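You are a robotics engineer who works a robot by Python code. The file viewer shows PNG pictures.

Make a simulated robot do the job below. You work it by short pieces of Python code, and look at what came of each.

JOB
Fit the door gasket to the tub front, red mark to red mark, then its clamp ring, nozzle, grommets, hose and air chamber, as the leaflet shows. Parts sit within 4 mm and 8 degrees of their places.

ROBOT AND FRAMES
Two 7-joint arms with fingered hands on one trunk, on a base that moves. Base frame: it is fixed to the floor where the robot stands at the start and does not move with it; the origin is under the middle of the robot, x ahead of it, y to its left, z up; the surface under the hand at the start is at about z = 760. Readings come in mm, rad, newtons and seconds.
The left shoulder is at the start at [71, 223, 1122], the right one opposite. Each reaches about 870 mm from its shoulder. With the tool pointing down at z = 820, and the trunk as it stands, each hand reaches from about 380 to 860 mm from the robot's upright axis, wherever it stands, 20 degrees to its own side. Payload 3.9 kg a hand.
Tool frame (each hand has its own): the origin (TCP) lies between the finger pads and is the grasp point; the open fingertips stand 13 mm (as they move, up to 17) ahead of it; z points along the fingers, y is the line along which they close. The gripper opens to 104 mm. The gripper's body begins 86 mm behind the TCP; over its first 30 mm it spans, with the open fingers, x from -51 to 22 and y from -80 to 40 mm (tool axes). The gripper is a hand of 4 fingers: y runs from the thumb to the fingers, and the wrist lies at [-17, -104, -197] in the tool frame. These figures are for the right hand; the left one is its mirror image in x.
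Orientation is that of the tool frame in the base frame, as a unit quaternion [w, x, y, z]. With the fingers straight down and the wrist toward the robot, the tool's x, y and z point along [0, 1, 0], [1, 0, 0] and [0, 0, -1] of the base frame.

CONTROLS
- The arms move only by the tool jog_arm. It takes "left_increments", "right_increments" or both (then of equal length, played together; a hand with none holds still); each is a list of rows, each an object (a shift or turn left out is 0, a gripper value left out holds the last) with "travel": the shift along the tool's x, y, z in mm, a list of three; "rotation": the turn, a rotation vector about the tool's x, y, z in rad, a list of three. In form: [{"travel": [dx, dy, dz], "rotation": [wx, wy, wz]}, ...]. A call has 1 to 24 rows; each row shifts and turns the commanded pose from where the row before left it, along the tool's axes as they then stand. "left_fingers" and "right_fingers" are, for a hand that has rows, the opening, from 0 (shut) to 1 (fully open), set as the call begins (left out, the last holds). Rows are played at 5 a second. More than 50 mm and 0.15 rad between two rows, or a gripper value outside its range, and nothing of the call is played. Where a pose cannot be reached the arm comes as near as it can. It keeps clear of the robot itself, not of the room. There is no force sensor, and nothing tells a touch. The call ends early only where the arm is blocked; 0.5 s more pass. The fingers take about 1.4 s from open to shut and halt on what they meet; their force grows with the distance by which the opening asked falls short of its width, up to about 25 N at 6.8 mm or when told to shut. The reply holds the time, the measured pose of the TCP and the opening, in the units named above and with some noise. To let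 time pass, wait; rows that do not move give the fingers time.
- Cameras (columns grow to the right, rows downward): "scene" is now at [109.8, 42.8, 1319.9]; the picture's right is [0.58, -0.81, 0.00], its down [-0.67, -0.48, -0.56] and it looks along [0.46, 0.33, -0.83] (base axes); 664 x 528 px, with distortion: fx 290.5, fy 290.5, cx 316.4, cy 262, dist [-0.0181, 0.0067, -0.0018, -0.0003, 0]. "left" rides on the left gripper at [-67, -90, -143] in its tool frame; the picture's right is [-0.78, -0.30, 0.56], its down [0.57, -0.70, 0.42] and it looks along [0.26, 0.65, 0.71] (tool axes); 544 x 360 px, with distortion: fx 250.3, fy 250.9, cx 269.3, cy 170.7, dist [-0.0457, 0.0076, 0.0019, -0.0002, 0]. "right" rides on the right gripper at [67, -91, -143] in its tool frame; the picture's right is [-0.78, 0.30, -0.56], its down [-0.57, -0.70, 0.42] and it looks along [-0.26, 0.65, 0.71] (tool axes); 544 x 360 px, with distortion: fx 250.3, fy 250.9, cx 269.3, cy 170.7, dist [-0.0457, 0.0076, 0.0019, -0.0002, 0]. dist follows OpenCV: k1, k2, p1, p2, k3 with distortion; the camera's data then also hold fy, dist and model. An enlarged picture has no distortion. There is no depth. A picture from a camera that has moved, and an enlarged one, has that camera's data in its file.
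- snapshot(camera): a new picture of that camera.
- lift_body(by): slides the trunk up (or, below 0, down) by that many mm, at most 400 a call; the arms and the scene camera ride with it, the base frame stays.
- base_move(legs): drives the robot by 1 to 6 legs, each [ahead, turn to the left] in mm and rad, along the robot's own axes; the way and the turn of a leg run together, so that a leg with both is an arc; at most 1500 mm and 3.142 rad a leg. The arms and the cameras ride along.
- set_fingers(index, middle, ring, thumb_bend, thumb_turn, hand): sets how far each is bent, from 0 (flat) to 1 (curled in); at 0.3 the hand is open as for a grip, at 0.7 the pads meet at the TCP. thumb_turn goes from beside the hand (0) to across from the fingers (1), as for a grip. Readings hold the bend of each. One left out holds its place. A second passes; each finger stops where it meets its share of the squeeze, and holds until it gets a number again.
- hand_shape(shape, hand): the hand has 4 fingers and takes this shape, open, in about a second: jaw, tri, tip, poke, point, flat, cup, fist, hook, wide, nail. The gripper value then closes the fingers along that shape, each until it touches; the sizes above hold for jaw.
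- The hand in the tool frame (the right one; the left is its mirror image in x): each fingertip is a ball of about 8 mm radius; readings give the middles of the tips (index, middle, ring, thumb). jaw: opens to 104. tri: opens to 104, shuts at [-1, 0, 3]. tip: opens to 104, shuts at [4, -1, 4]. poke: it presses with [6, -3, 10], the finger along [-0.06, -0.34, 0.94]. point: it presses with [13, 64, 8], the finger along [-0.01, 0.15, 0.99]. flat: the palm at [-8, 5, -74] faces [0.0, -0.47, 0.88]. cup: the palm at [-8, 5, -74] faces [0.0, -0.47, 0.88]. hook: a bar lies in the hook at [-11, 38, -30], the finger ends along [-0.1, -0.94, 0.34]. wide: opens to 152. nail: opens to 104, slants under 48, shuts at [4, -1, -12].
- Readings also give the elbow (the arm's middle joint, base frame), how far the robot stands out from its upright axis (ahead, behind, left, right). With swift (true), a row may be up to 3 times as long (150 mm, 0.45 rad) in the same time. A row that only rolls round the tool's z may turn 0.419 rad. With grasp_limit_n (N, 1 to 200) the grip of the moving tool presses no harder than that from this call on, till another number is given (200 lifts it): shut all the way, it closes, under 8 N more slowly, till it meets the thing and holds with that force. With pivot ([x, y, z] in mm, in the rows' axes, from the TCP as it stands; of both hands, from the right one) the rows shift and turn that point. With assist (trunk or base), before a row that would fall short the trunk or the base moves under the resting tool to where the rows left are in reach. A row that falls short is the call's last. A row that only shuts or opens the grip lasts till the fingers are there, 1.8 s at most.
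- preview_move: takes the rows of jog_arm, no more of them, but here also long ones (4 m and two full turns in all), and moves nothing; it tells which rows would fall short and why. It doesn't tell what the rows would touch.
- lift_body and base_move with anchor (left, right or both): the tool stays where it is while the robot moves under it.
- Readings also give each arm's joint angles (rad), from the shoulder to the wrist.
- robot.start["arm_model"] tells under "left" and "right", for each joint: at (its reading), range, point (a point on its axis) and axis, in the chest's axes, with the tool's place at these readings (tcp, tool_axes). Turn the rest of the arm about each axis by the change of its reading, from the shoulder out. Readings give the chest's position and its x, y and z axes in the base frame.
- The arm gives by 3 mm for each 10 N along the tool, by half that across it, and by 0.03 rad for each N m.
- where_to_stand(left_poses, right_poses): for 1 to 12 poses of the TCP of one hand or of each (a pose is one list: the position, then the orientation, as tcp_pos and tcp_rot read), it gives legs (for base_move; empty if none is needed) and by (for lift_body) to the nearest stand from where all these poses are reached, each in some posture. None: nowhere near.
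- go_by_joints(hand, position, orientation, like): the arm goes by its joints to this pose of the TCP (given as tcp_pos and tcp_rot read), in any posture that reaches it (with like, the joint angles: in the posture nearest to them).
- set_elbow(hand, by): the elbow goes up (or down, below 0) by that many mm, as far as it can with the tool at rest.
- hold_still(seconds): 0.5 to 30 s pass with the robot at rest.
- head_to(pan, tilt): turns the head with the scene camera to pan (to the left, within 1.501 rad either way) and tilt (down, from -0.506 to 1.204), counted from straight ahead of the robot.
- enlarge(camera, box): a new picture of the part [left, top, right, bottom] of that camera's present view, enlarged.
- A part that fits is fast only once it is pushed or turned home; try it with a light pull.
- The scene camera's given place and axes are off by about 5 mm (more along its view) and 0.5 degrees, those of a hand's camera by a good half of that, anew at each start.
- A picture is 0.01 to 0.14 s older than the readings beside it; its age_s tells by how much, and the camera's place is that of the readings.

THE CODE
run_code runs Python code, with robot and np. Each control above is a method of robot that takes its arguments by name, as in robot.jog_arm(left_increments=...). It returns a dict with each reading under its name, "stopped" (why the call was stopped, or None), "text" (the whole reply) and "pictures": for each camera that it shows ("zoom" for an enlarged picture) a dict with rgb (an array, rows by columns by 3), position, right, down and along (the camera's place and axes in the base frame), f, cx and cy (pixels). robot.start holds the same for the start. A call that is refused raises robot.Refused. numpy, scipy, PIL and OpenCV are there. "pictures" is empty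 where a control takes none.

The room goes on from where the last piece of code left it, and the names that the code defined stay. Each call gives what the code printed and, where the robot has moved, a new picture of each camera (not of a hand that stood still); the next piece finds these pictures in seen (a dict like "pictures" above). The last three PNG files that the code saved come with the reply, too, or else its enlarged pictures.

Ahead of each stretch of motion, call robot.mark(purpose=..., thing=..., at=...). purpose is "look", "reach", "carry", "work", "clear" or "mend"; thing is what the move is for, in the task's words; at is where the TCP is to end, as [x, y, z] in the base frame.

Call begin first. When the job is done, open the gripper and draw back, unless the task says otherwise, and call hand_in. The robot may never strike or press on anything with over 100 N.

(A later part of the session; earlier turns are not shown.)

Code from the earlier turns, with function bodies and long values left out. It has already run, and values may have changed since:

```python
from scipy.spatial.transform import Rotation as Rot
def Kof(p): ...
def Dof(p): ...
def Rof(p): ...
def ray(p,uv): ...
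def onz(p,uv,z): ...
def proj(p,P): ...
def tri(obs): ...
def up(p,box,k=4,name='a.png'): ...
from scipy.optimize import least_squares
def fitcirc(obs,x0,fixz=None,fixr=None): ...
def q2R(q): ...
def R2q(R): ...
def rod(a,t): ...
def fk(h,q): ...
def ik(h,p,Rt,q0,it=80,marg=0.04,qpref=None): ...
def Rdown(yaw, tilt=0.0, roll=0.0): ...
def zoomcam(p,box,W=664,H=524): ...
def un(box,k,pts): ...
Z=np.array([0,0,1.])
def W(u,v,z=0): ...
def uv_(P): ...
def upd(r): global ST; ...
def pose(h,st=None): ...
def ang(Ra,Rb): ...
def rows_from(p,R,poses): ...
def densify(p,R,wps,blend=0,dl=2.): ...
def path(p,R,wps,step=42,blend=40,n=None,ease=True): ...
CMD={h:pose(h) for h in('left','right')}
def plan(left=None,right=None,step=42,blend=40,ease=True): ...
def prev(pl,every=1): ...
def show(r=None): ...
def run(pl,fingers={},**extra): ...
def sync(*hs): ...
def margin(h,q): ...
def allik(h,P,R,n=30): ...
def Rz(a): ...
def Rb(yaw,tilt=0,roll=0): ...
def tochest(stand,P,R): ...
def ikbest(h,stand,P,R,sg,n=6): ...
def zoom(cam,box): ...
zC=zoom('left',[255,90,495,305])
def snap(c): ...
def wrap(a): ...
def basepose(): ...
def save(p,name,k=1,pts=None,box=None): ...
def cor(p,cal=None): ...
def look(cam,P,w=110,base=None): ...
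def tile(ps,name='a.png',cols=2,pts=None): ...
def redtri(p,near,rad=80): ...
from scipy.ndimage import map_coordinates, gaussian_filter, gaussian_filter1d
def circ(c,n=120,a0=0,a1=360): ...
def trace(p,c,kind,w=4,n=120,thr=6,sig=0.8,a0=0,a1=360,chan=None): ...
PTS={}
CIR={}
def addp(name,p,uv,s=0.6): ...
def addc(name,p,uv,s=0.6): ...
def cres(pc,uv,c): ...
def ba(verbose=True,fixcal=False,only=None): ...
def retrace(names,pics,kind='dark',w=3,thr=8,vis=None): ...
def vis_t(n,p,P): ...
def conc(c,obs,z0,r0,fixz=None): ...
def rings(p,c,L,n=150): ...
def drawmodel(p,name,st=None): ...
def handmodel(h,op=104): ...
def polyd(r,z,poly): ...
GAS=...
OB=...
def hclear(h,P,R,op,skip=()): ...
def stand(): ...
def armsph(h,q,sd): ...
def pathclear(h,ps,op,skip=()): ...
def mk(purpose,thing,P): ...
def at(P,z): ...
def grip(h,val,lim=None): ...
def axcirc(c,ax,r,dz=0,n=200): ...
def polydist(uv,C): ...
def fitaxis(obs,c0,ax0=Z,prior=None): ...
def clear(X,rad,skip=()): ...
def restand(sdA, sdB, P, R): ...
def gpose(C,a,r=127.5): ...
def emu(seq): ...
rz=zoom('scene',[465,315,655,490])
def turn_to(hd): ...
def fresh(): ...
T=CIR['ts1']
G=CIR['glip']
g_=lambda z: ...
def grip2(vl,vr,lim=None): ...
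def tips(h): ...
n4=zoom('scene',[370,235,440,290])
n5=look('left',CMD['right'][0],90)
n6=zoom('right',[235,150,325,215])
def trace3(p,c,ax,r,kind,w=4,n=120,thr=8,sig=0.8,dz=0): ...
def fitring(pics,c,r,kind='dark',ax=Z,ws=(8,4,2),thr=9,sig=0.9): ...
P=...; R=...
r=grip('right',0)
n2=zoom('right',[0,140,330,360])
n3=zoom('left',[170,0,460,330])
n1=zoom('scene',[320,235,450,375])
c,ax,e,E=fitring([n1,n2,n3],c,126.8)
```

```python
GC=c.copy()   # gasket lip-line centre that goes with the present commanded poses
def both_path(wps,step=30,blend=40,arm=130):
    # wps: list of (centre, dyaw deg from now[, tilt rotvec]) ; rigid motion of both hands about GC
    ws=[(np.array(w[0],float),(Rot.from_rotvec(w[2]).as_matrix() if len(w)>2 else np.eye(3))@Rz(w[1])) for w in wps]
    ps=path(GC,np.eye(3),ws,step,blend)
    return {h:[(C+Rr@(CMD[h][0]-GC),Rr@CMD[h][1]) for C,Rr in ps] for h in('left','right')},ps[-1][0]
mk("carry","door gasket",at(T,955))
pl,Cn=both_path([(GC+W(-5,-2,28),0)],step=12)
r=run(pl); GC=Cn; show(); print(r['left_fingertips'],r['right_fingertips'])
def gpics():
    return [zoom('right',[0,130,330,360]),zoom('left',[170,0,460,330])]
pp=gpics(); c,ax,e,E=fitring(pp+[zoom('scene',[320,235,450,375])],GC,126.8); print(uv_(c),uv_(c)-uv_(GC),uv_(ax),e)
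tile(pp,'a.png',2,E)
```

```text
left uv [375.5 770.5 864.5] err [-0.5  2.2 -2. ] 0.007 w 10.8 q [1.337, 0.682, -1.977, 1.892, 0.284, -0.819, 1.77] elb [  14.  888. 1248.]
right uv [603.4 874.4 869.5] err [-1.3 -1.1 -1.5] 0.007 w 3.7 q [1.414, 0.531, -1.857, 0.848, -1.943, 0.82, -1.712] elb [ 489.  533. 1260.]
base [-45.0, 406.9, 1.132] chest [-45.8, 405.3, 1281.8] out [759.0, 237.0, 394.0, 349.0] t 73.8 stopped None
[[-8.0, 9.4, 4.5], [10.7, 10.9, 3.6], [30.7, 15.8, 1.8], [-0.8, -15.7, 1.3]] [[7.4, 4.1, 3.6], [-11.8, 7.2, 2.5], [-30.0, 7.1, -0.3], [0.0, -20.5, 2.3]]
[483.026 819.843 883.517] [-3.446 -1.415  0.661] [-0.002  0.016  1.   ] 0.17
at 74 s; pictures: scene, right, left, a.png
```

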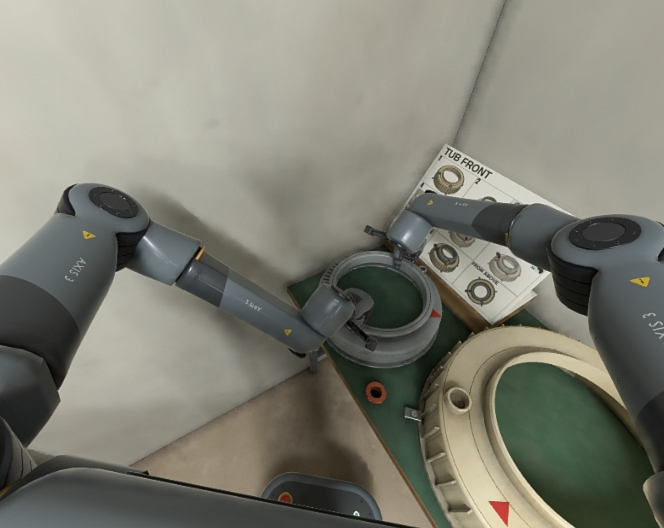

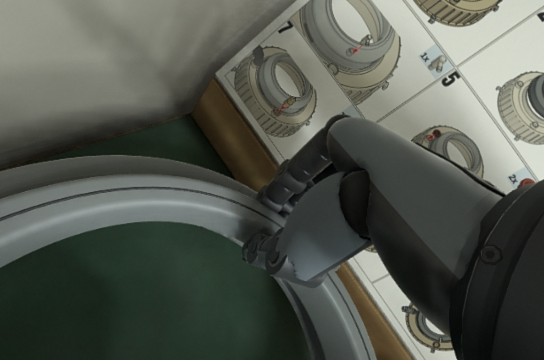

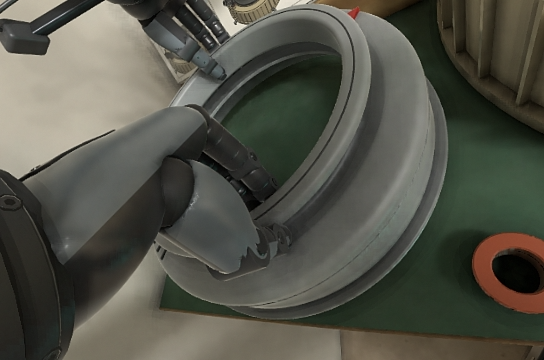

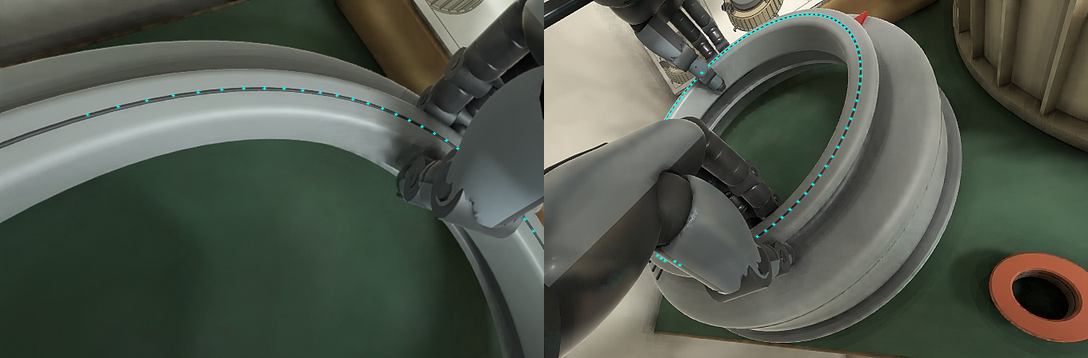

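```python
GC=c.copy()
pl,Cn=both_path([(W(476,815,975),0),(W(430,764,1038),0)],step=32,blend=50)
t=prev(pl); print(len(pl['left']),t)
assert t.startswith('every')
r=run(pl); GC=Cn; show(); print(r['left_gripper_width'],r['right_gripper_width'])
def turn_keep(legs):
    global GC
    sd0=stand(); r=upd(robot.base_move(legs=legs)); sd1=list(stand()); sd1[3]=sd0[3]
    for h in CMD: CMD[h]=restand(sd0,sd1,*CMD[h])
    GC=restand(sd0,sd1,GC,np.eye(3))[0]; return r
if not r['stopped'] and r['left_gripper_width']>6:
    r=turn_keep([[0,float(np.radians(3-stand()[2]))]]); show(); print(stand(),r['left_fingertips'],r['right_fingertips'])
```

```text
7 every row is in reach
left fingertips at the last pose, as now bent (base frame): [[165.0, 766.0, 1016.0], [155.0, 782.0, 1016.0], [146.0, 800.0, 1019.0], [141.0, 757.0, 1019.0]]
right fingertips at the last pose, as now bent (base frame): [[352.0, 931.0, 1021.0], [364.0, 918.0, 1022.0], [376.0, 903.0, 1025.0], [336.0, 910.0, 1022.0]]
left uv [ 322.   712.5 1017.9] err [-0.5  0.  -3.1] 0.007 w 10.8 q [1.641, 0.935, -1.906, 2.436, 0.541, -1.049, 1.768] elb [ -27.  896. 1354.]
right uv [ 548.7  818.5 1023.6] err [-2.9 -1.4 -1.9] 0.006 w 3.2 q [1.74, 0.911, -1.85, 1.518, -1.925, 1.082, -1.546] elb [ 526.  457. 1382.]
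base [-45.0, 406.9, 1.132] chest [-45.8, 405.4, 1282.2] out [682.0, 237.0, 432.0, 422.0] t 75.6 stopped None
10.8 3.2
left uv [ 460.4  396.1 1018.3] err [ 4.9 -0.9 -2.7] 0.007 w 10.7 q [1.642, 0.934, -1.902, 2.435, 0.548, -1.049, 1.765] elb [ 369.  776. 1353.]
right uv [ 688.7  294.7 1025. ] err [ 2.   1.2 -0.5] 0.005 w 3.3 q [1.742, 0.908, -1.85, 1.517, -1.925, 1.091, -1.541] elb [ 402.   81. 1380.]
base [-47.9, 406.5, 0.272] chest [-45.5, 405.4, 1282.2] out [682.0, 235.0, 432.0, 421.0] t 78.4 stopped None
(np.float64(44.77027748756836), np.float64(406.85658683826927), np.float64(2.5844520275583935), 1282.2) [[-7.0, 8.6, 4.2], [11.3, 10.8, 2.2], [31.4, 14.6, 0.7], [-0.8, -15.7, 1.3]] [[7.4, 4.1, 3.6], [-11.3, 6.0, 4.5], [-29.6, 5.6, 0.8], [0.0, -20.5, 2.3]]
at 78 s; pictures: scene, right, left
```

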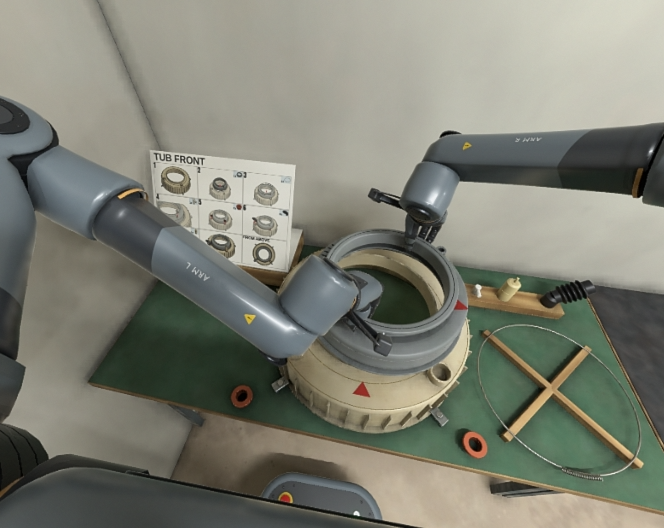

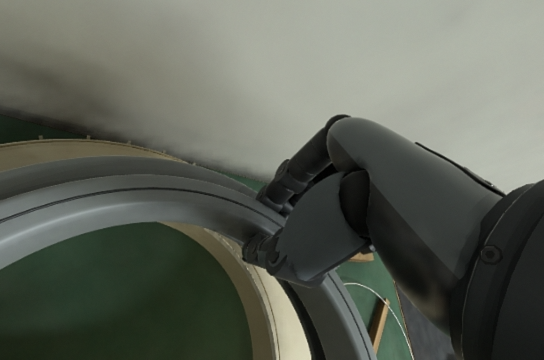

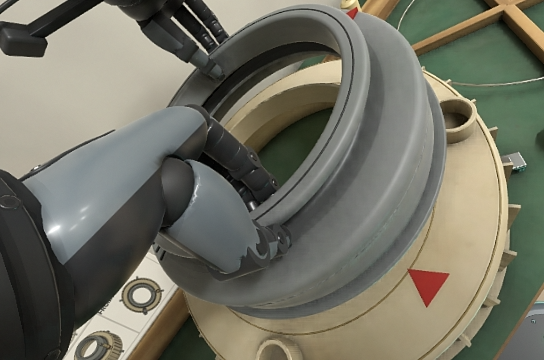

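```python
def bearing(P,C): d=uv_(P)-uv_(C[:3]); return np.degrees(np.arctan2(d[1],d[0]))
def onplane(p,uv,c,ax):
    pc=cor(p); d=ray(pc,uv); o=pc['position']; X=o+d*(((c-o)@ax)/(d@ax))[:,None]; return X[0] if np.ndim(uv)==1 else X
def gmeas(c0,extra=()):
    s_=snap('scene'); uv=proj(cor(s_),circ([*c0[:2],c0[2]-20,175],24)); bx=[uv[:,0].min(),uv[:,1].min(),uv[:,0].max(),uv[:,1].max()]
    pp=gpics()+[zoom('scene',bx)]; c,ax,e,E=fitring(pp,c0,126.8); print('gasket',uv_(c).round(1),'rel tub',(uv_(c)-uv_(T[:3])).round(1),'axis',uv_(ax),e); return c,ax,pp,E,s_
c,ax,pp,E,s_=gmeas(GC)
mb=-54.6-49.3; Pm_=c+W(np.cos(np.radians(mb)),np.sin(np.radians(mb)))*155-Z*31
mz=look('scene',Pm_,100,s_); t=redtri(mz,proj(cor(mz),Pm_)); X=onplane(mz,t,c-ax*31,ax); print([ (bearing(x,c).round(1),np.linalg.norm((x-c)[:2]).round(1)) for x in X])
print('tub mark',bearing(PTS['mtip'],T),bearing((PTS['mL']+PTS['mR'])/2,T))
GC=c.copy(); turn=-180-mb
pl,Cn=both_path([(at(T,1030)*0.85+GC*0.15,turn*0.85),(at(T,1017),turn)],step=32,blend=30)
print(turn,len(pl['left']),prev(pl))
tile([pp[2],mz],'a.png',2,[E[2],t])
```

```text
gasket [ 570.4  348.6 1036.2] rel tub [-10.  -19.9 156.9] axis [-0.001  0.01   1.   ] 0.09
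[(np.float64(-97.6), np.float64(144.2)), (np.float64(-108.6), np.float64(139.9)), (np.float64(-103.3), np.float64(167.3))]
tub mark -179.9168221369604 -179.93429480209872
-76.1 15 every row is in reach
left fingertips at the last pose, as now bent (base frame): [[473.0, 604.0, 997.0], [491.0, 604.0, 998.0], [511.0, 601.0, 1001.0], [479.0, 630.0, 1000.0]]
right fingertips at the last pose, as now bent (base frame): [[495.0, 357.0, 1001.0], [478.0, 355.0, 1001.0], [459.0, 354.0, 1004.0], [487.0, 383.0, 1002.0]]
at 78 s; pictures: scene, a.png
```

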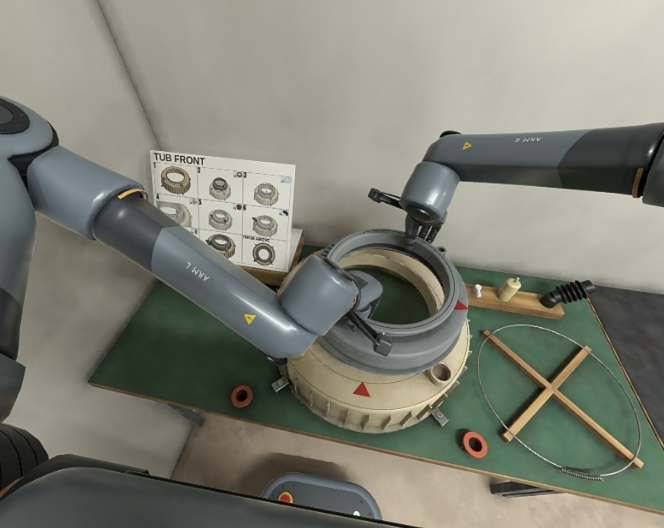

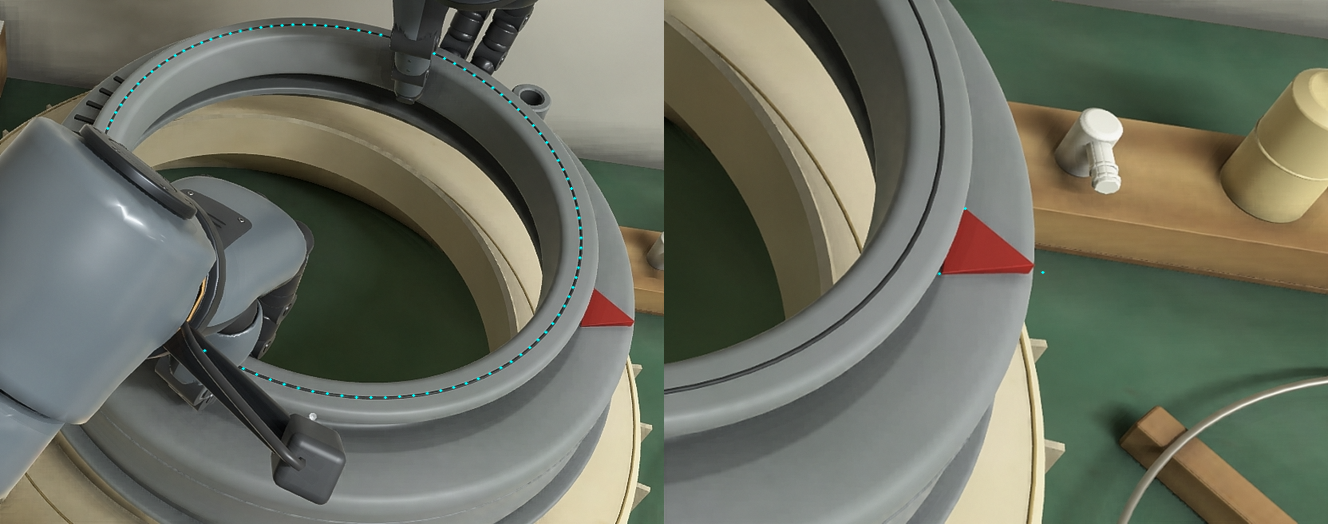

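```python
turn=-77.2
pl,Cn=both_path([(at(T,1032)*0.85+GC*0.15,turn*0.85),(at(T,1019),turn)],step=32,blend=30)
mk("carry","door gasket",pl['right'][-1][0])
r=run(pl); GC=Cn; show(); print(r['left_fingertips'],r['right_fingertips'])
c,ax,pp,E,s_=gmeas(GC)
Pm_=c+W(-155,0)-Z*31
mz=look('scene',(Pm_+PTS['mtip'])/2,100,s_)
tile(pp+[mz],'a.png',2,E+[None])
```

```text
left uv [ 607.2  489.  1004. ] err [ 4.3 -1.2  0.2] 0.007 w 9.7 q [1.861, 0.745, -2.419, 1.389, 0.127, 0.864, 1.154] elb [ 385.  723. 1391.]
right uv [ 553.9  246.5 1008.1] err [ 0.2  3.4 -0.2] 0.01 w 3.3 q [1.67, 0.869, -1.834, 1.573, -1.552, 1.717, -0.358] elb [ 411.   86. 1361.]
base [-47.9, 406.5, 0.272] chest [-45.4, 405.1, 1282.1] out [654.0, 235.0, 373.0, 416.0] t 82.0 stopped None
[[-7.3, 7.4, 3.9], [11.0, 9.5, 3.3], [31.4, 14.6, 0.7], [0.9, -16.4, 0.5]] [[7.6, 5.4, 3.8], [-11.3, 6.0, 4.5], [-30.4, 7.2, 1.2], [0.5, -19.8, 3.0]]
gasket [ 583.4  372.9 1019.9] rel tub [  3.    4.4 140.7] axis [ 0.001 -0.001  1.   ] 0.09
at 82 s; pictures: scene, right, left, a.png
```

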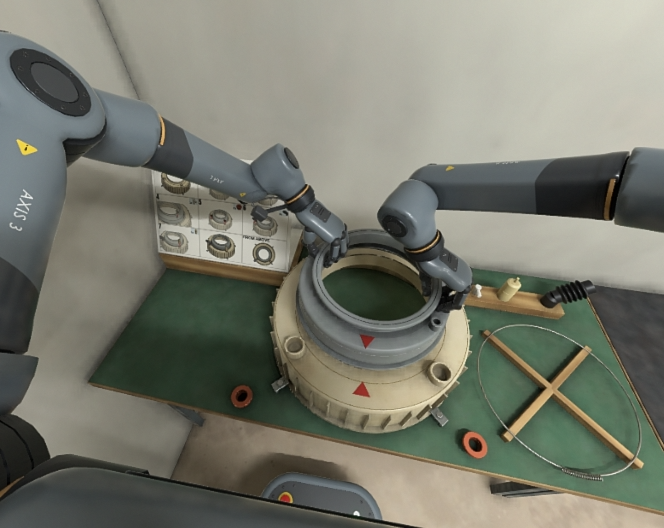

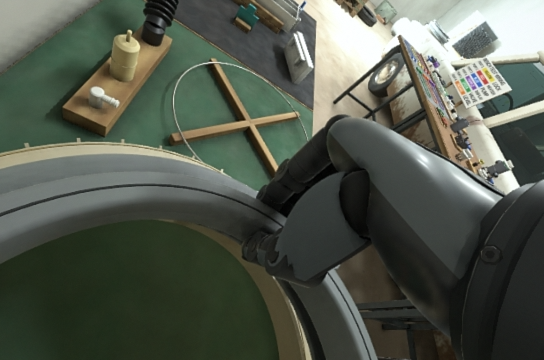

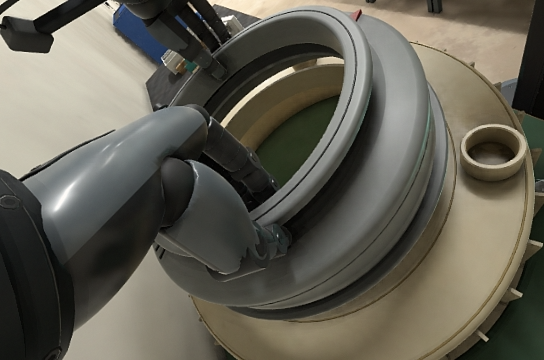

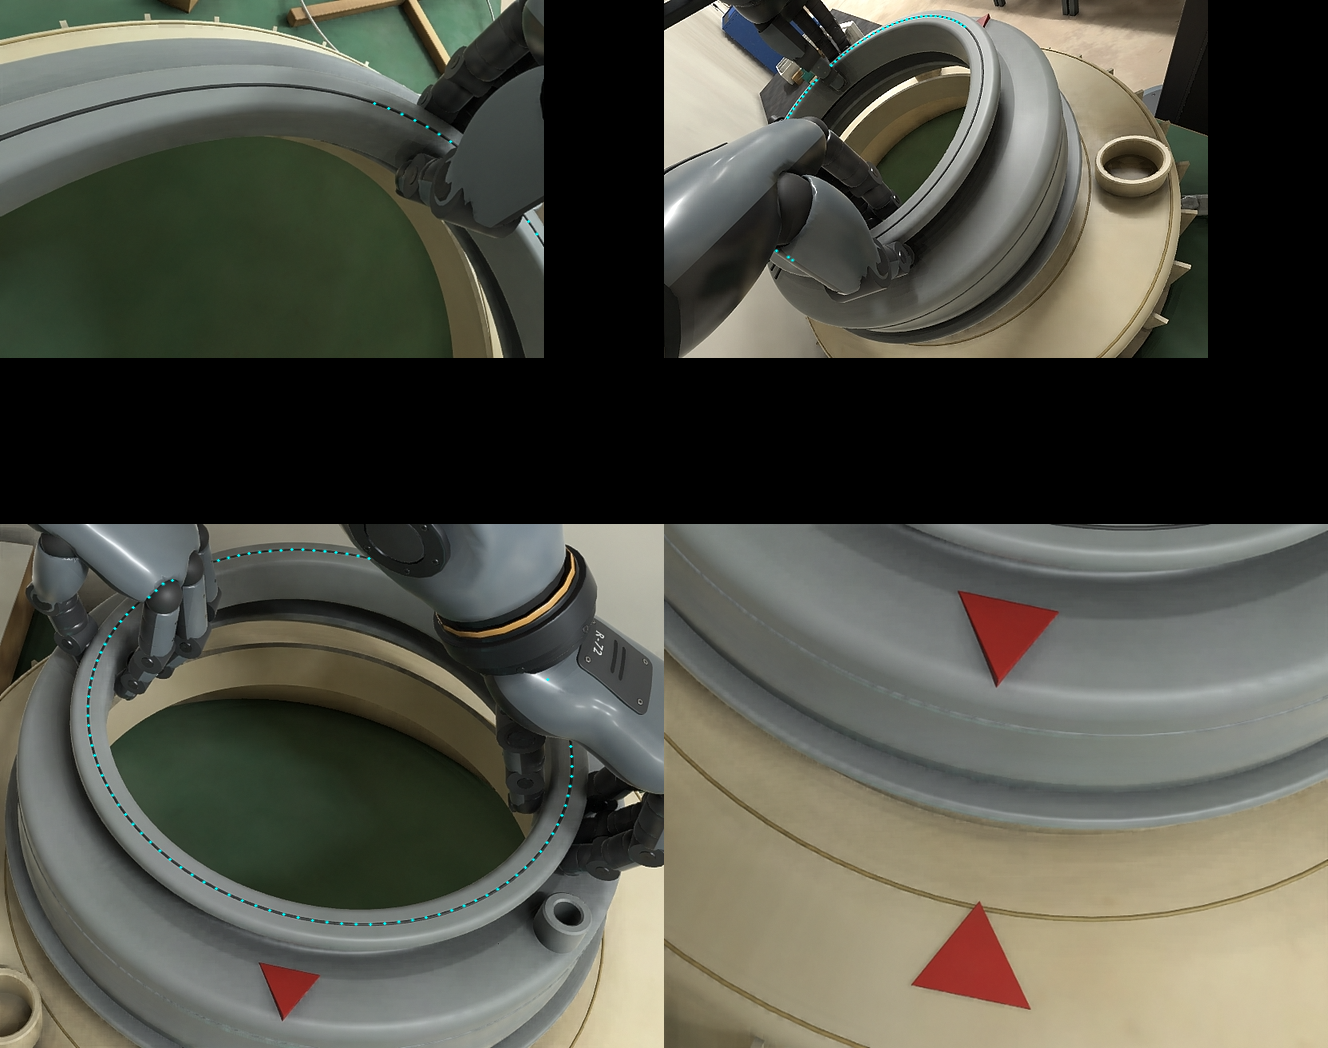

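```python
c,ax,e,E=fitring(pp,c,126.8,ws=(6,3,2)); print('all',uv_(c)-uv_(T[:3]),uv_(ax),e)
for i in(1,2):
    c_,ax_,e_,_=fitring([pp[i]],c,126.8,ws=(3,2)); print(i,uv_(c_)-uv_(T[:3]),uv_(ax_),e_)
tz=zoom('scene',[270,290,475,425]); tl=zoom('left',[180,30,544,360])
for P_ in([tz],[tl],[tz,tl]):
    c_,ax_,e_,E_=fitring(P_,T,T[3]+50.2,ws=(3,2)); print('tub',uv_(c_)-uv_(T[:3]),uv_(ax_),e_,[len(x) for x in E_])
X=onplane(mz,np.array([(959,591),(1059,611),(997,681)])-[664,524],c-ax*31,ax); print([ (bearing(x,c).round(1),np.linalg.norm((x-c)[:2]).round(1)) for x in X])
X=onz(cor(mz),np.array([(980,902),(912,984),(1030,1009)])-[664,524],880.1); print([ (bearing(x,T).round(1),np.linalg.norm((x-T[:3])[:2]).round(1)) for x in X])
X=onplane(pp[2],(567,913-524),c-ax*12.2,ax); print('port',bearing(X,c),np.linalg.norm((X-c)[:2]))
tile(pp[:2]+[tz,tl],'a.png',2,E[:2]+E_)
```

```text
all [  2.973   4.396 140.676] [ 0.001 -0.001  1.   ] 0.11
1 [  3.71    2.721 140.49 ] [ 0.004 -0.004  1.   ] 0.11
2 [  3.007   4.401 140.553] [ 0.    -0.004  1.   ] 0.04
tub [ 0.433 -0.329 -1.142] [-0.     0.003  1.   ] 0.06 [70]
tub [ 0.557 -1.249 -1.041] [-0.001  0.009  1.   ] 0.1 [56]
tub [ 0.55  -0.324 -1.413] [-0.001  0.006  1.   ] 0.15 [70, 45]
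[(np.float64(172.4), np.float64(137.7)), (np.float64(-175.5), np.float64(137.6)), (np.float64(178.2), np.float64(162.1))]
[(np.float64(-179.7), np.float64(181.1)), (np.float64(175.3), np.float64(210.6)), (np.float64(-174.9), np.float64(210.9))]
port -127.20909820525416 152.78914292517294
at 82 s; pictures: a.png
```

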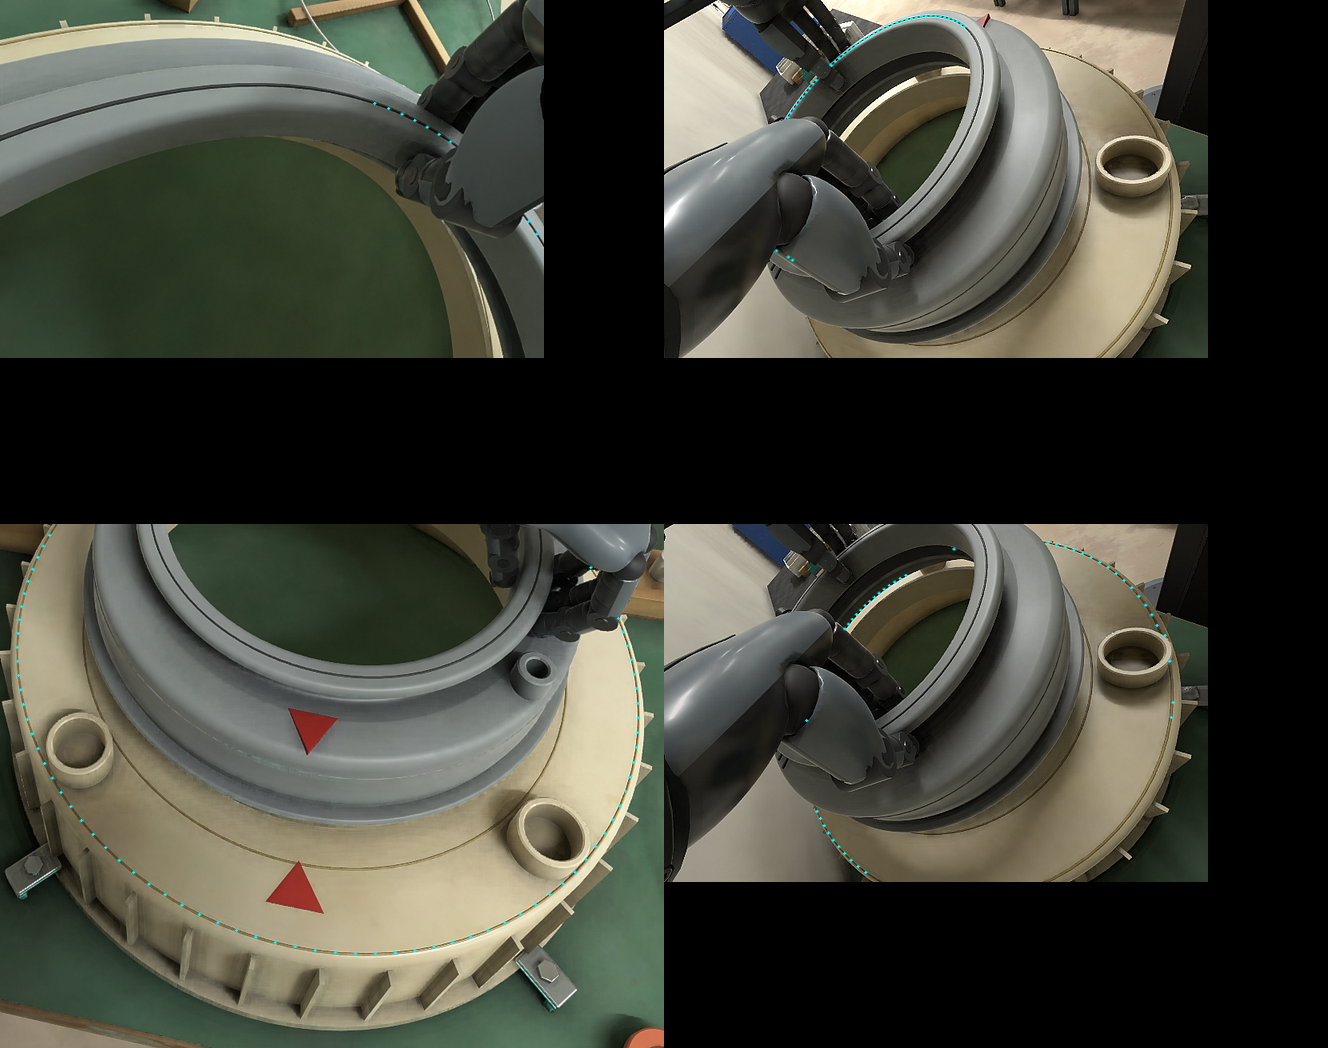

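```python
GC=c.copy(); Tt=T[:3]+W(0.4,0.0)
wp=[(at(Tt,1016),1.8),(at(Tt,1011),1.8),(at(Tt,1005),1.8),(at(Tt,998),1.8),(at(Tt,991),1.8),(at(Tt,986),1.8)]
def rigid(wp):
    return {h:[(C+Rz(y)@(CMD[h][0]-GC),Rz(y)@CMD[h][1]) for C,y in wp] for h in('left','right')},wp[-1][0]
pl,Cn=rigid(wp); mk("carry","door gasket",pl['right'][-1][0])
r=run(pl); GC=Cn; show(); print(r['left_fingertips'],r['right_fingertips'])
c,ax,pp,E,s_=gmeas(GC)
tz=zoom('scene',[270,290,475,425]); tile(pp[1:]+[tz],'a.png',2,E[1:]+[None])
```

```text
left uv [599.9 486.  968.9] err [ 3.1 -0.6 -1. ] 0.008 w 9.7 q [1.709, 0.787, -2.262, 1.372, -0.058, 0.794, 1.253] elb [ 385.  744. 1354.]
right uv [557.4 240.  974.2] err [ 2.4  2.6 -0.2] 0.007 w 3.2 q [1.621, 0.845, -1.855, 1.543, -1.592, 1.665, -0.38] elb [ 415.   87. 1343.]
base [-47.9, 406.5, 0.272] chest [-45.3, 405.8, 1281.3] out [641.0, 235.0, 398.0, 415.0] t 83.5 stopped None
[[-7.3, 7.4, 3.9], [11.0, 9.5, 3.3], [31.4, 14.6, 0.7], [0.1, -15.9, 1.6]] [[7.2, 5.4, 4.5], [-11.3, 6.0, 4.5], [-30.4, 7.2, 1.2], [0.3, -19.9, 2.7]]
gasket [580.9 368.2 986.5] rel tub [  0.5  -0.3 107.2] axis [0.007 0.007 1.   ] 0.11
at 84 s; pictures: scene, right, left, a.png
```

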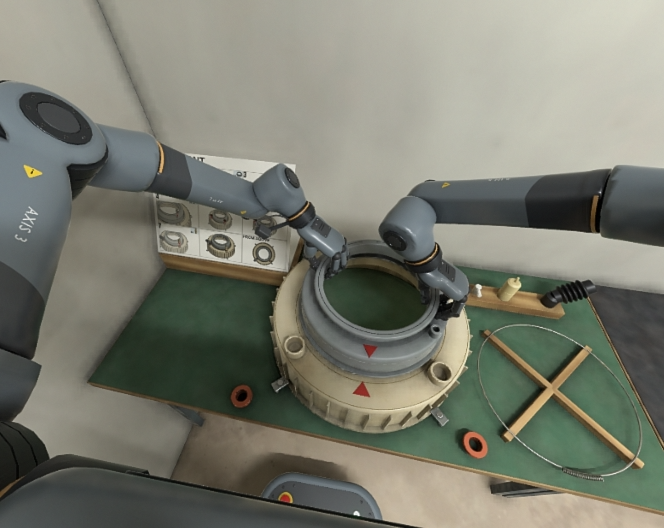

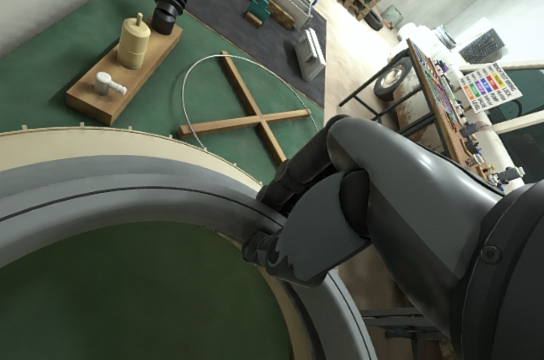

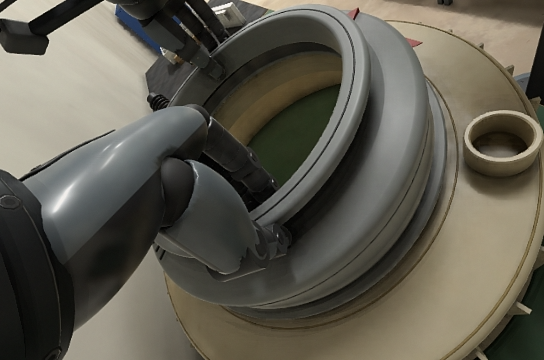

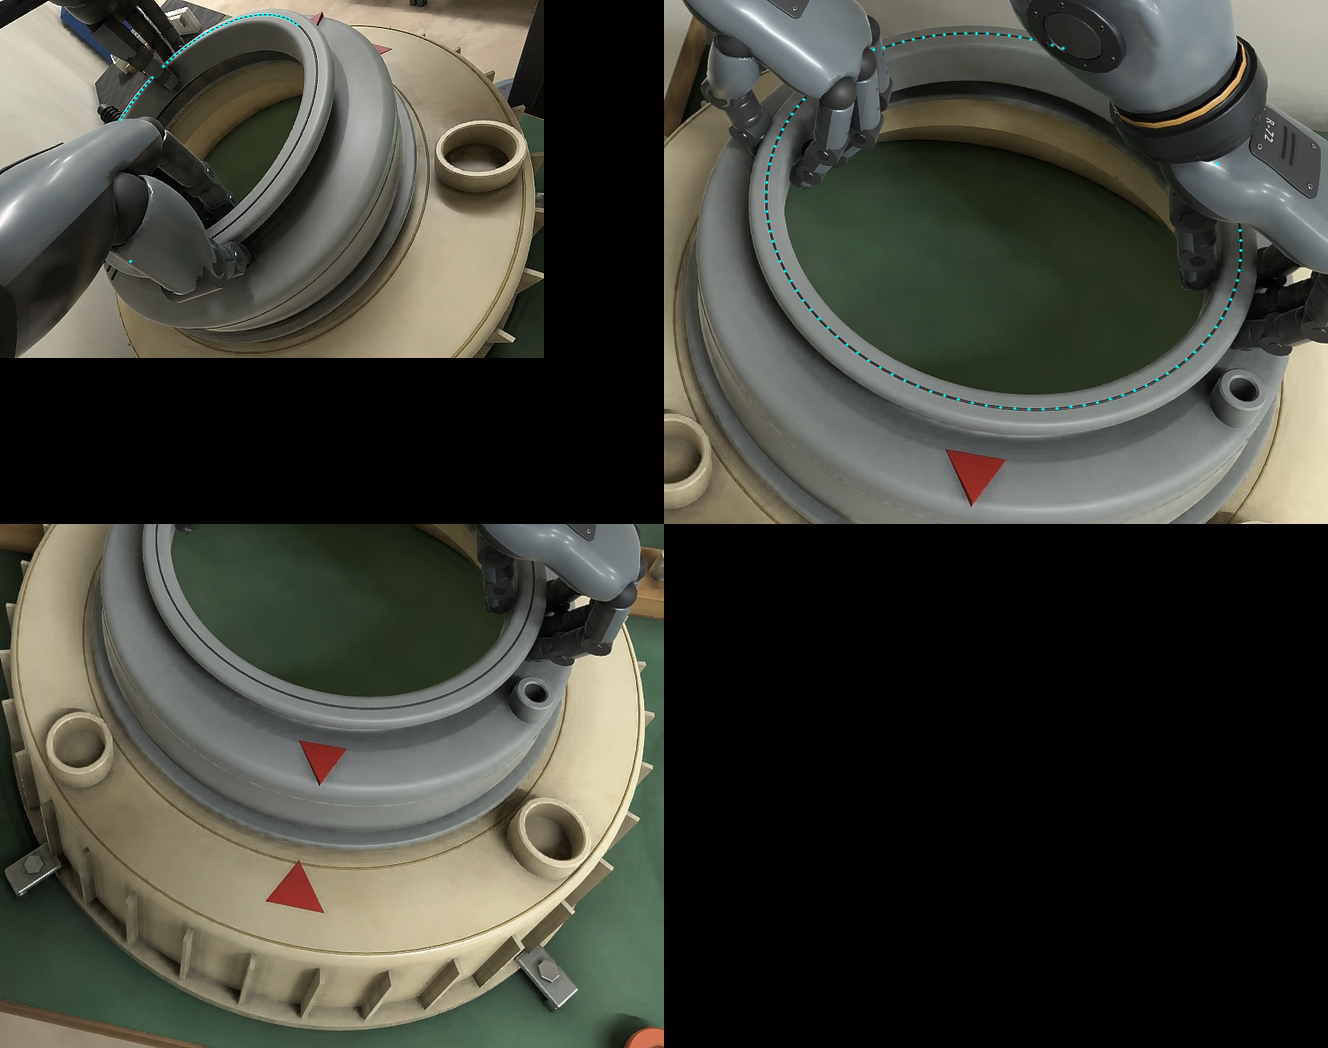

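```python
X=onplane(pp[2],np.array([(946,450),(1006,459),(971,503)])-[664,0],c-ax*31,ax); bb=[bearing(x,c)%360 for x in X]; print(bb,'port',bearing(onplane(pp[2],(1241-664,386),c-ax*12.2,ax),c))
dy=180.1-(bb[0]+bb[1]+2*bb[2])/4; print('dy',dy); dy=dy if abs(dy)>0.7 else 0
GC=c.copy()
pl,Cn=rigid([(at(GC,z),dy) for z in(982,978,975,972,970,970)]); mk("work","door gasket (push home on the collar)",pl['right'][-1][0])
r=run(pl); GC=Cn; show(); print(r['left_fingertips'],r['right_fingertips'])
c,ax,pp,E,s_=gmeas(at(GC,975))
tz=zoom('scene',[270,290,475,425]); tl=zoom('left',[330,110,510,340]); tile([tl,tz],'a.png',2)
```

```text
[np.float64(174.82317525148508), np.float64(186.86432795153485), np.float64(180.5298299120637)] port -124.63364321775829
dy -0.5867907567868258
left uv [599.9 485.4 958.9] err [ 3.2 -1.2  5.5] 0.006 w 9.7 q [1.679, 0.766, -2.257, 1.342, -0.056, 0.789, 1.239] elb [ 389.  740. 1345.]
right uv [556.  240.7 961.1] err [0.9 3.  3.2] 0.009 w 3.2 q [1.613, 0.822, -1.881, 1.522, -1.592, 1.632, -0.374] elb [ 415.   91. 1339.]
base [-47.9, 406.5, 0.272] chest [-48.9, 405.4, 1279.5] out [641.0, 235.0, 395.0, 410.0] t 84.9 stopped None
[[-7.3, 7.4, 3.9], [10.9, 8.8, 2.4], [31.4, 14.6, 0.7], [0.1, -15.9, 1.6]] [[7.2, 5.4, 4.5], [-11.3, 6.0, 4.5], [-30.2, 7.3, -0.1], [0.3, -19.9, 2.7]]
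gasket [581.1 367.8 974.6] rel tub [ 0.7 -0.7 95.4] axis [-0.     0.001  1.   ] 0.21
at 85 s; pictures: scene, right, left, a.png
```

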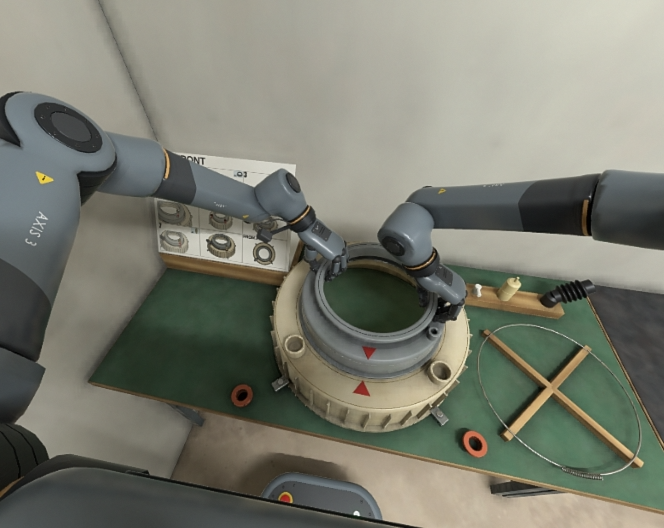

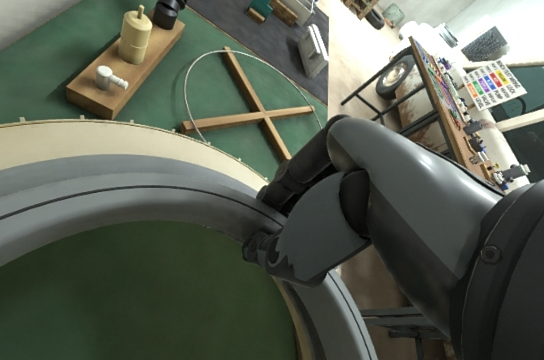

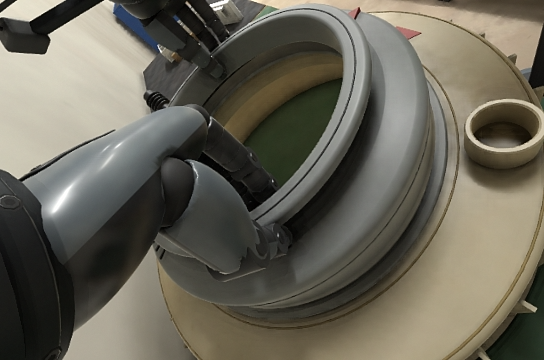

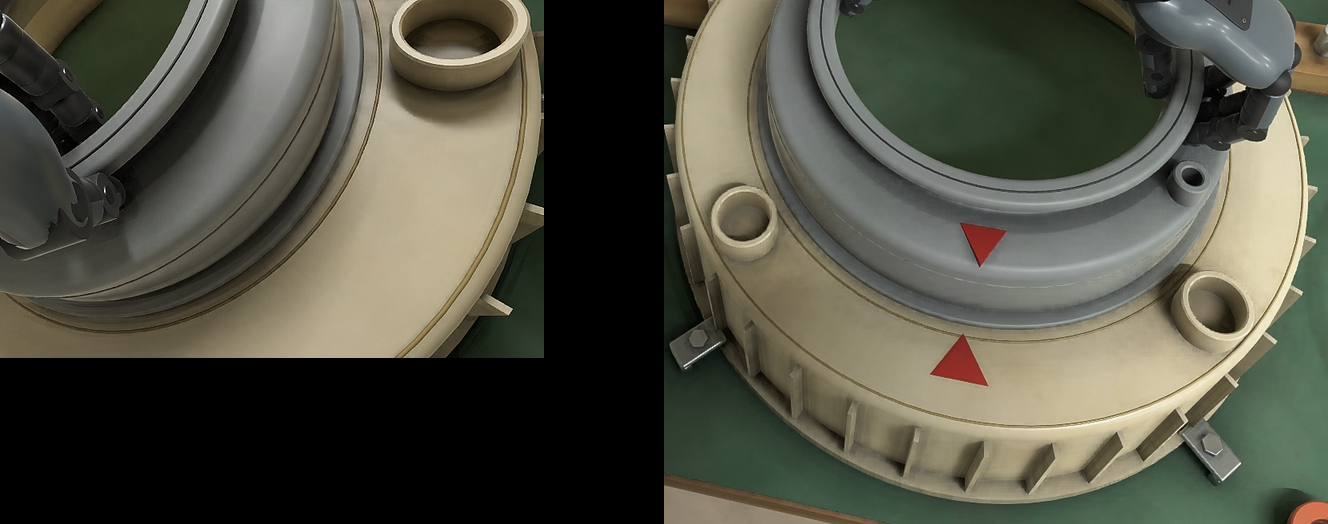

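```python
pl,Cn=rigid([(at(GC,z),0) for z in(974,977,979.5,979.5)]); mk("work","door gasket (light pull to try the fit)",pl['right'][-1][0])
r=run(pl); GC=Cn; show(); print(r['left_fingertips'],r['right_fingertips'])
c,ax,pp,E,s_=gmeas(at(GC,976))
```

```text
left uv [599.8 485.4 959.4] err [ 3.1 -1.2 -3.5] 0.007 w 9.7 q [1.688, 0.775, -2.258, 1.356, -0.061, 0.791, 1.244] elb [ 388.  739. 1347.]
right uv [558.1 241.2 962.1] err [ 2.8  4.  -5.3] 0.005 w 3.0 q [1.618, 0.826, -1.88, 1.531, -1.587, 1.641, -0.374] elb [ 418.   91. 1336.]
base [-47.9, 406.5, 0.272] chest [-45.0, 404.9, 1280.1] out [643.0, 235.0, 396.0, 411.0] t 85.8 stopped None
[[-7.3, 7.4, 3.9], [11.4, 8.4, 3.1], [31.4, 14.6, 0.7], [0.0, -16.4, 0.7]] [[7.2, 5.4, 4.5], [-11.3, 6.0, 4.5], [-29.6, 7.3, 1.1], [0.3, -19.9, 2.7]]
gasket [580.9 368.  975.2] rel tub [ 0.5 -0.5 95.9] axis [-0.001  0.013  1.   ] 0.18
at 86 s; pictures: scene, 231_zoom.png, 232_zoom.png, 233_zoom.png
```

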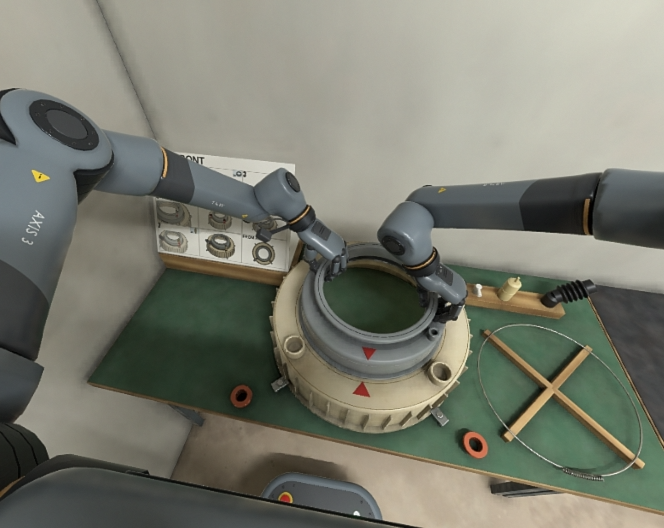

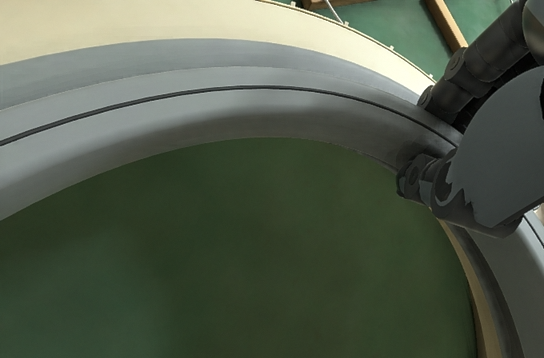

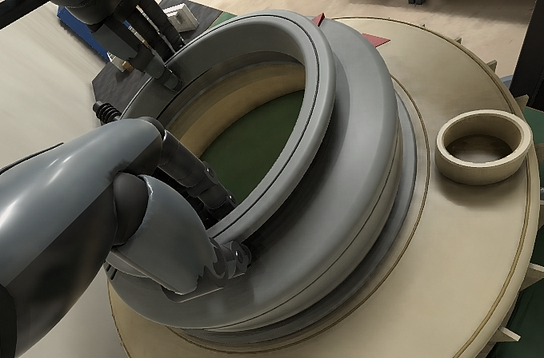

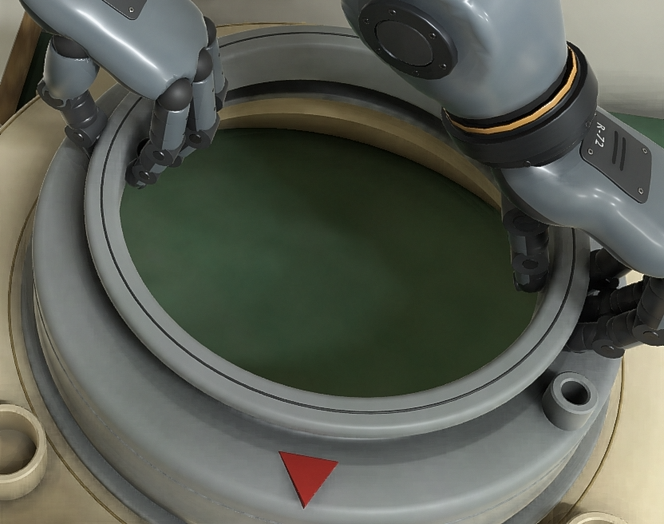

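```python
Gs=np.array([c[0],c[1],974.6]); OB['gasket']=(Gs[:2].copy(),[(r_,z+880) for r_,z in GAS])
RG=CIR['ring']
for p,e in((rz,[(351,461),(473,490)]),(zC,[(437,129),(432,216)])):
    X=onz(cor(p),e,784); b=[bearing(x,RG)%360 for x in X]; print('spring',np.round(b,1),np.mean(b).round(1),np.hypot(*(X[:,:2]-RG[:2]).T).round(1))
X=onz(cor(rz),[(122,52),(426,101),(183,358),(580,447)],781); print('cross arms',[bearing(x,RG).round() for x in X])
hq=[zoom('right',[55,5,205,125])]
def rpose(C,b,tl=10,r=168.1):
    d=W(np.cos(np.radians(b)),np.sin(np.radians(b)))
    return {'left':(C+r*d,Rb(b-180,tl)),'right':(C-r*d,Rb(b-180,-tl))}
cur=stand()
def emu2(seq,pre={}):
    pl={h:pre.get(h,[])+[restand(sd,cur,*g[h]) for sd,g in seq] for h in('left','right')}
    return prev(pl).split('\nleft fingertips')[0]
pre={h:[(CMD[h][0]+Z*55,CMD[h][1])] for h in CMD}
for b in(108,118):
    print(b,'clear pick',[round(hclear(h,*rpose(RG[:3],b)[h],30)) for h in('left','right')],'place',[round(hclear(h,*rpose(at(Gs,956),b)[h],10)) for h in('left','right')])
    for sd in((45,200,-15),(45,200,-5),(45,250,-20),(20,170,-10)):
        sd=sd+(cur[3],)
        seq=[(sd,rpose(at(RG,1000),b)),(sd,rpose(RG[:3],b)),(sd,rpose(at(RG,1000),b)),(sd,rpose(at(Gs,1000),b)),(sd,rpose(at(Gs,950),b))]
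        print(sd,emu2(seq,pre)[:200])
```

```text
spring [168.4 193.1] 180.8 [172.1 174.3]
spring [192.1 167.7] 179.9 [172.7 172.2]
cross arms [np.float64(46.0), np.float64(-45.0), np.float64(134.0), np.float64(-136.0)]
108 clear pick [-15, 265] place [4, 3]
(45, 200, -15, 1280.1) every row is in reach
(45, 200, -5, 1280.1) every row is in reach
(45, 250, -20, 1280.1) every row is in reach
(20, 170, -10, 1280.1) right hand would fall short: row 6 (row 6: the arm would meet the robot's body; short by 36.0 mm and 0.0 rad; no clear posture reaches the last pose from here; it does with the base 100.0 mm ahead and
118 clear pick [11, 250] place [4, 3]
(45, 200, -15, 1280.1) right hand would fall short: row 6 (row 6: the arm would meet the robot's body; short by 48.0 mm and 0.0 rad; no clear posture reaches the last pose from here; it does with the base 100.0 mm ahead and
(45, 200, -5, 1280.1) every row is in reach
(45, 250, -20, 1280.1) right hand would fall short: row 6 (row 6: the arm would meet the robot's body; short by 45.0 mm and 0.0 rad; no clear posture reaches the last pose from here; it does with the base 100.0 mm ahead and
(20, 170, -10, 1280.1) right hand would fall short: row 5, 6 (row 5: the arm would meet the robot's body; short by 19.0 mm and 0.0 rad; no clear posture reaches the last pose from here; it does with the base 100.0 mm ahead
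at 86 s; pictures: scene, 235_zoom.png
```

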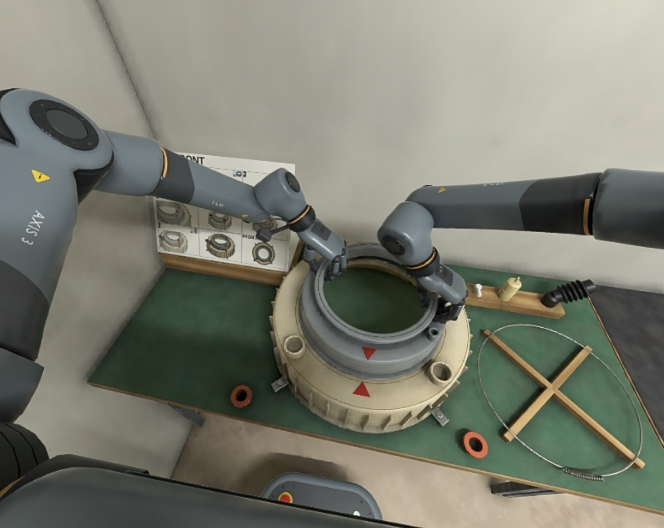

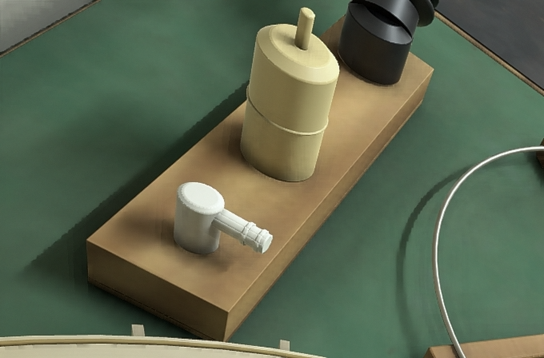

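```python
def rpose(C,b=120,tl=7,tr=10,r=168.1):
    d=W(np.cos(np.radians(b)),np.sin(np.radians(b)))
    return {'left':(C+r*d,Rb(b-180,tl)),'right':(C-r*d,Rb(b-180,-tr))}
print('clear pick',[round(hclear(h,*rpose(RG[:3])[h],30)) for h in('left','right')],'place',[round(hclear(h,*rpose(at(Gs,956))[h],10)) for h in('left','right')])
SD=(62,205,-4,cur[3])
for sd in (SD,(62,225,-4,cur[3]),(45,185,-6,cur[3]),(80,205,-2,cur[3])):
    seq=[(sd,rpose(at(RG,1015))),(sd,rpose(RG[:3])),(sd,rpose(at(RG,1000))),(sd,rpose(at(Gs,1000))),(sd,rpose(at(Gs,900)))]
    print(sd,emu2(seq,pre)[:160])
tg={h:restand(SD,cur,*rpose(at(RG,1018))[h]) for h in('left','right')}
sv={h:CMD[h] for h in CMD}
for h in CMD: CMD[h]=(CMD[h][0]-Z*4,CMD[h][1])
pl=plan(**{h:[(at(CMD[h][0],1022),CMD[h][1]),tg[h]] for h in tg},blend=40)
print([pathclear(h,pl[h],50) for h in pl])
CMD.update(sv); t=prev(pl); print(len(pl['left']),t)
if t.startswith('every'):
    mk("clear","door gasket",at(CMD['right'][0],1022))
    r=run({h:[(CMD[h][0]-Z*4,CMD[h][1])]*4 for h in CMD},{'left':0.46,'right':0.46}); print(r['left_gripper_width'],r['right_gripper_width'])
    if min(r['left_gripper_width'],r['right_gripper_width'])>40:
        mk("reach","clamp ring",rpose(RG[:3])['right'][0])
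        r=run(pl); show()
        c,ax,pp,E,s_=gmeas(Gs)
```

```text
clear pick [24, 247] place [2, 3]
(62, 205, -4, 1280.1) every row is in reach
(62, 225, -4, 1280.1) every row is in reach
(45, 185, -6, 1280.1) every row is in reach
(80, 205, -2, 1280.1) every row is in reach
[np.float64(7.2), np.float64(10.2)]
9 every row is in reach
left fingertips at the last pose, as now bent (base frame): [[345.0, 377.0, 1013.0], [358.0, 390.0, 1014.0], [374.0, 402.0, 1017.0], [331.0, 399.0, 1013.0]]
right fingertips at the last pose, as now bent (base frame): [[605.0, 173.0, 1013.0], [594.0, 159.0, 1013.0], [583.0, 144.0, 1015.0], [582.0, 184.0, 1018.0]]
53.0 43.2
left uv [ 420.3  301.7 1017.4] err [ 2.9 -0.2 -0.6] 0.009 w 48.2 q [1.981, 0.649, -2.173, 2.288, 0.138, -0.607, 2.039] elb [ 387.  678. 1424.]
right uv [ 621.    33.3 1019.7] err [2.8 1.4 1.7] 0.002 w 48.0 q [1.639, 1.51, -1.916, 1.62, -1.775, 1.101, -1.642] elb [ 288.  -51. 1379.]
base [-47.9, 406.5, 0.272] chest [-47.3, 404.7, 1281.3] out [608.0, 235.0, 333.0, 539.0] t 89.4 stopped None
gasket [581.1 368.3 975. ] rel tub [ 0.7 -0.2 95.7] axis [ 0.005 -0.     1.   ] 0.11
at 89 s; pictures: scene, right, left, 253_zoom.png, 254_zoom.png, 255_zoom.png
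```

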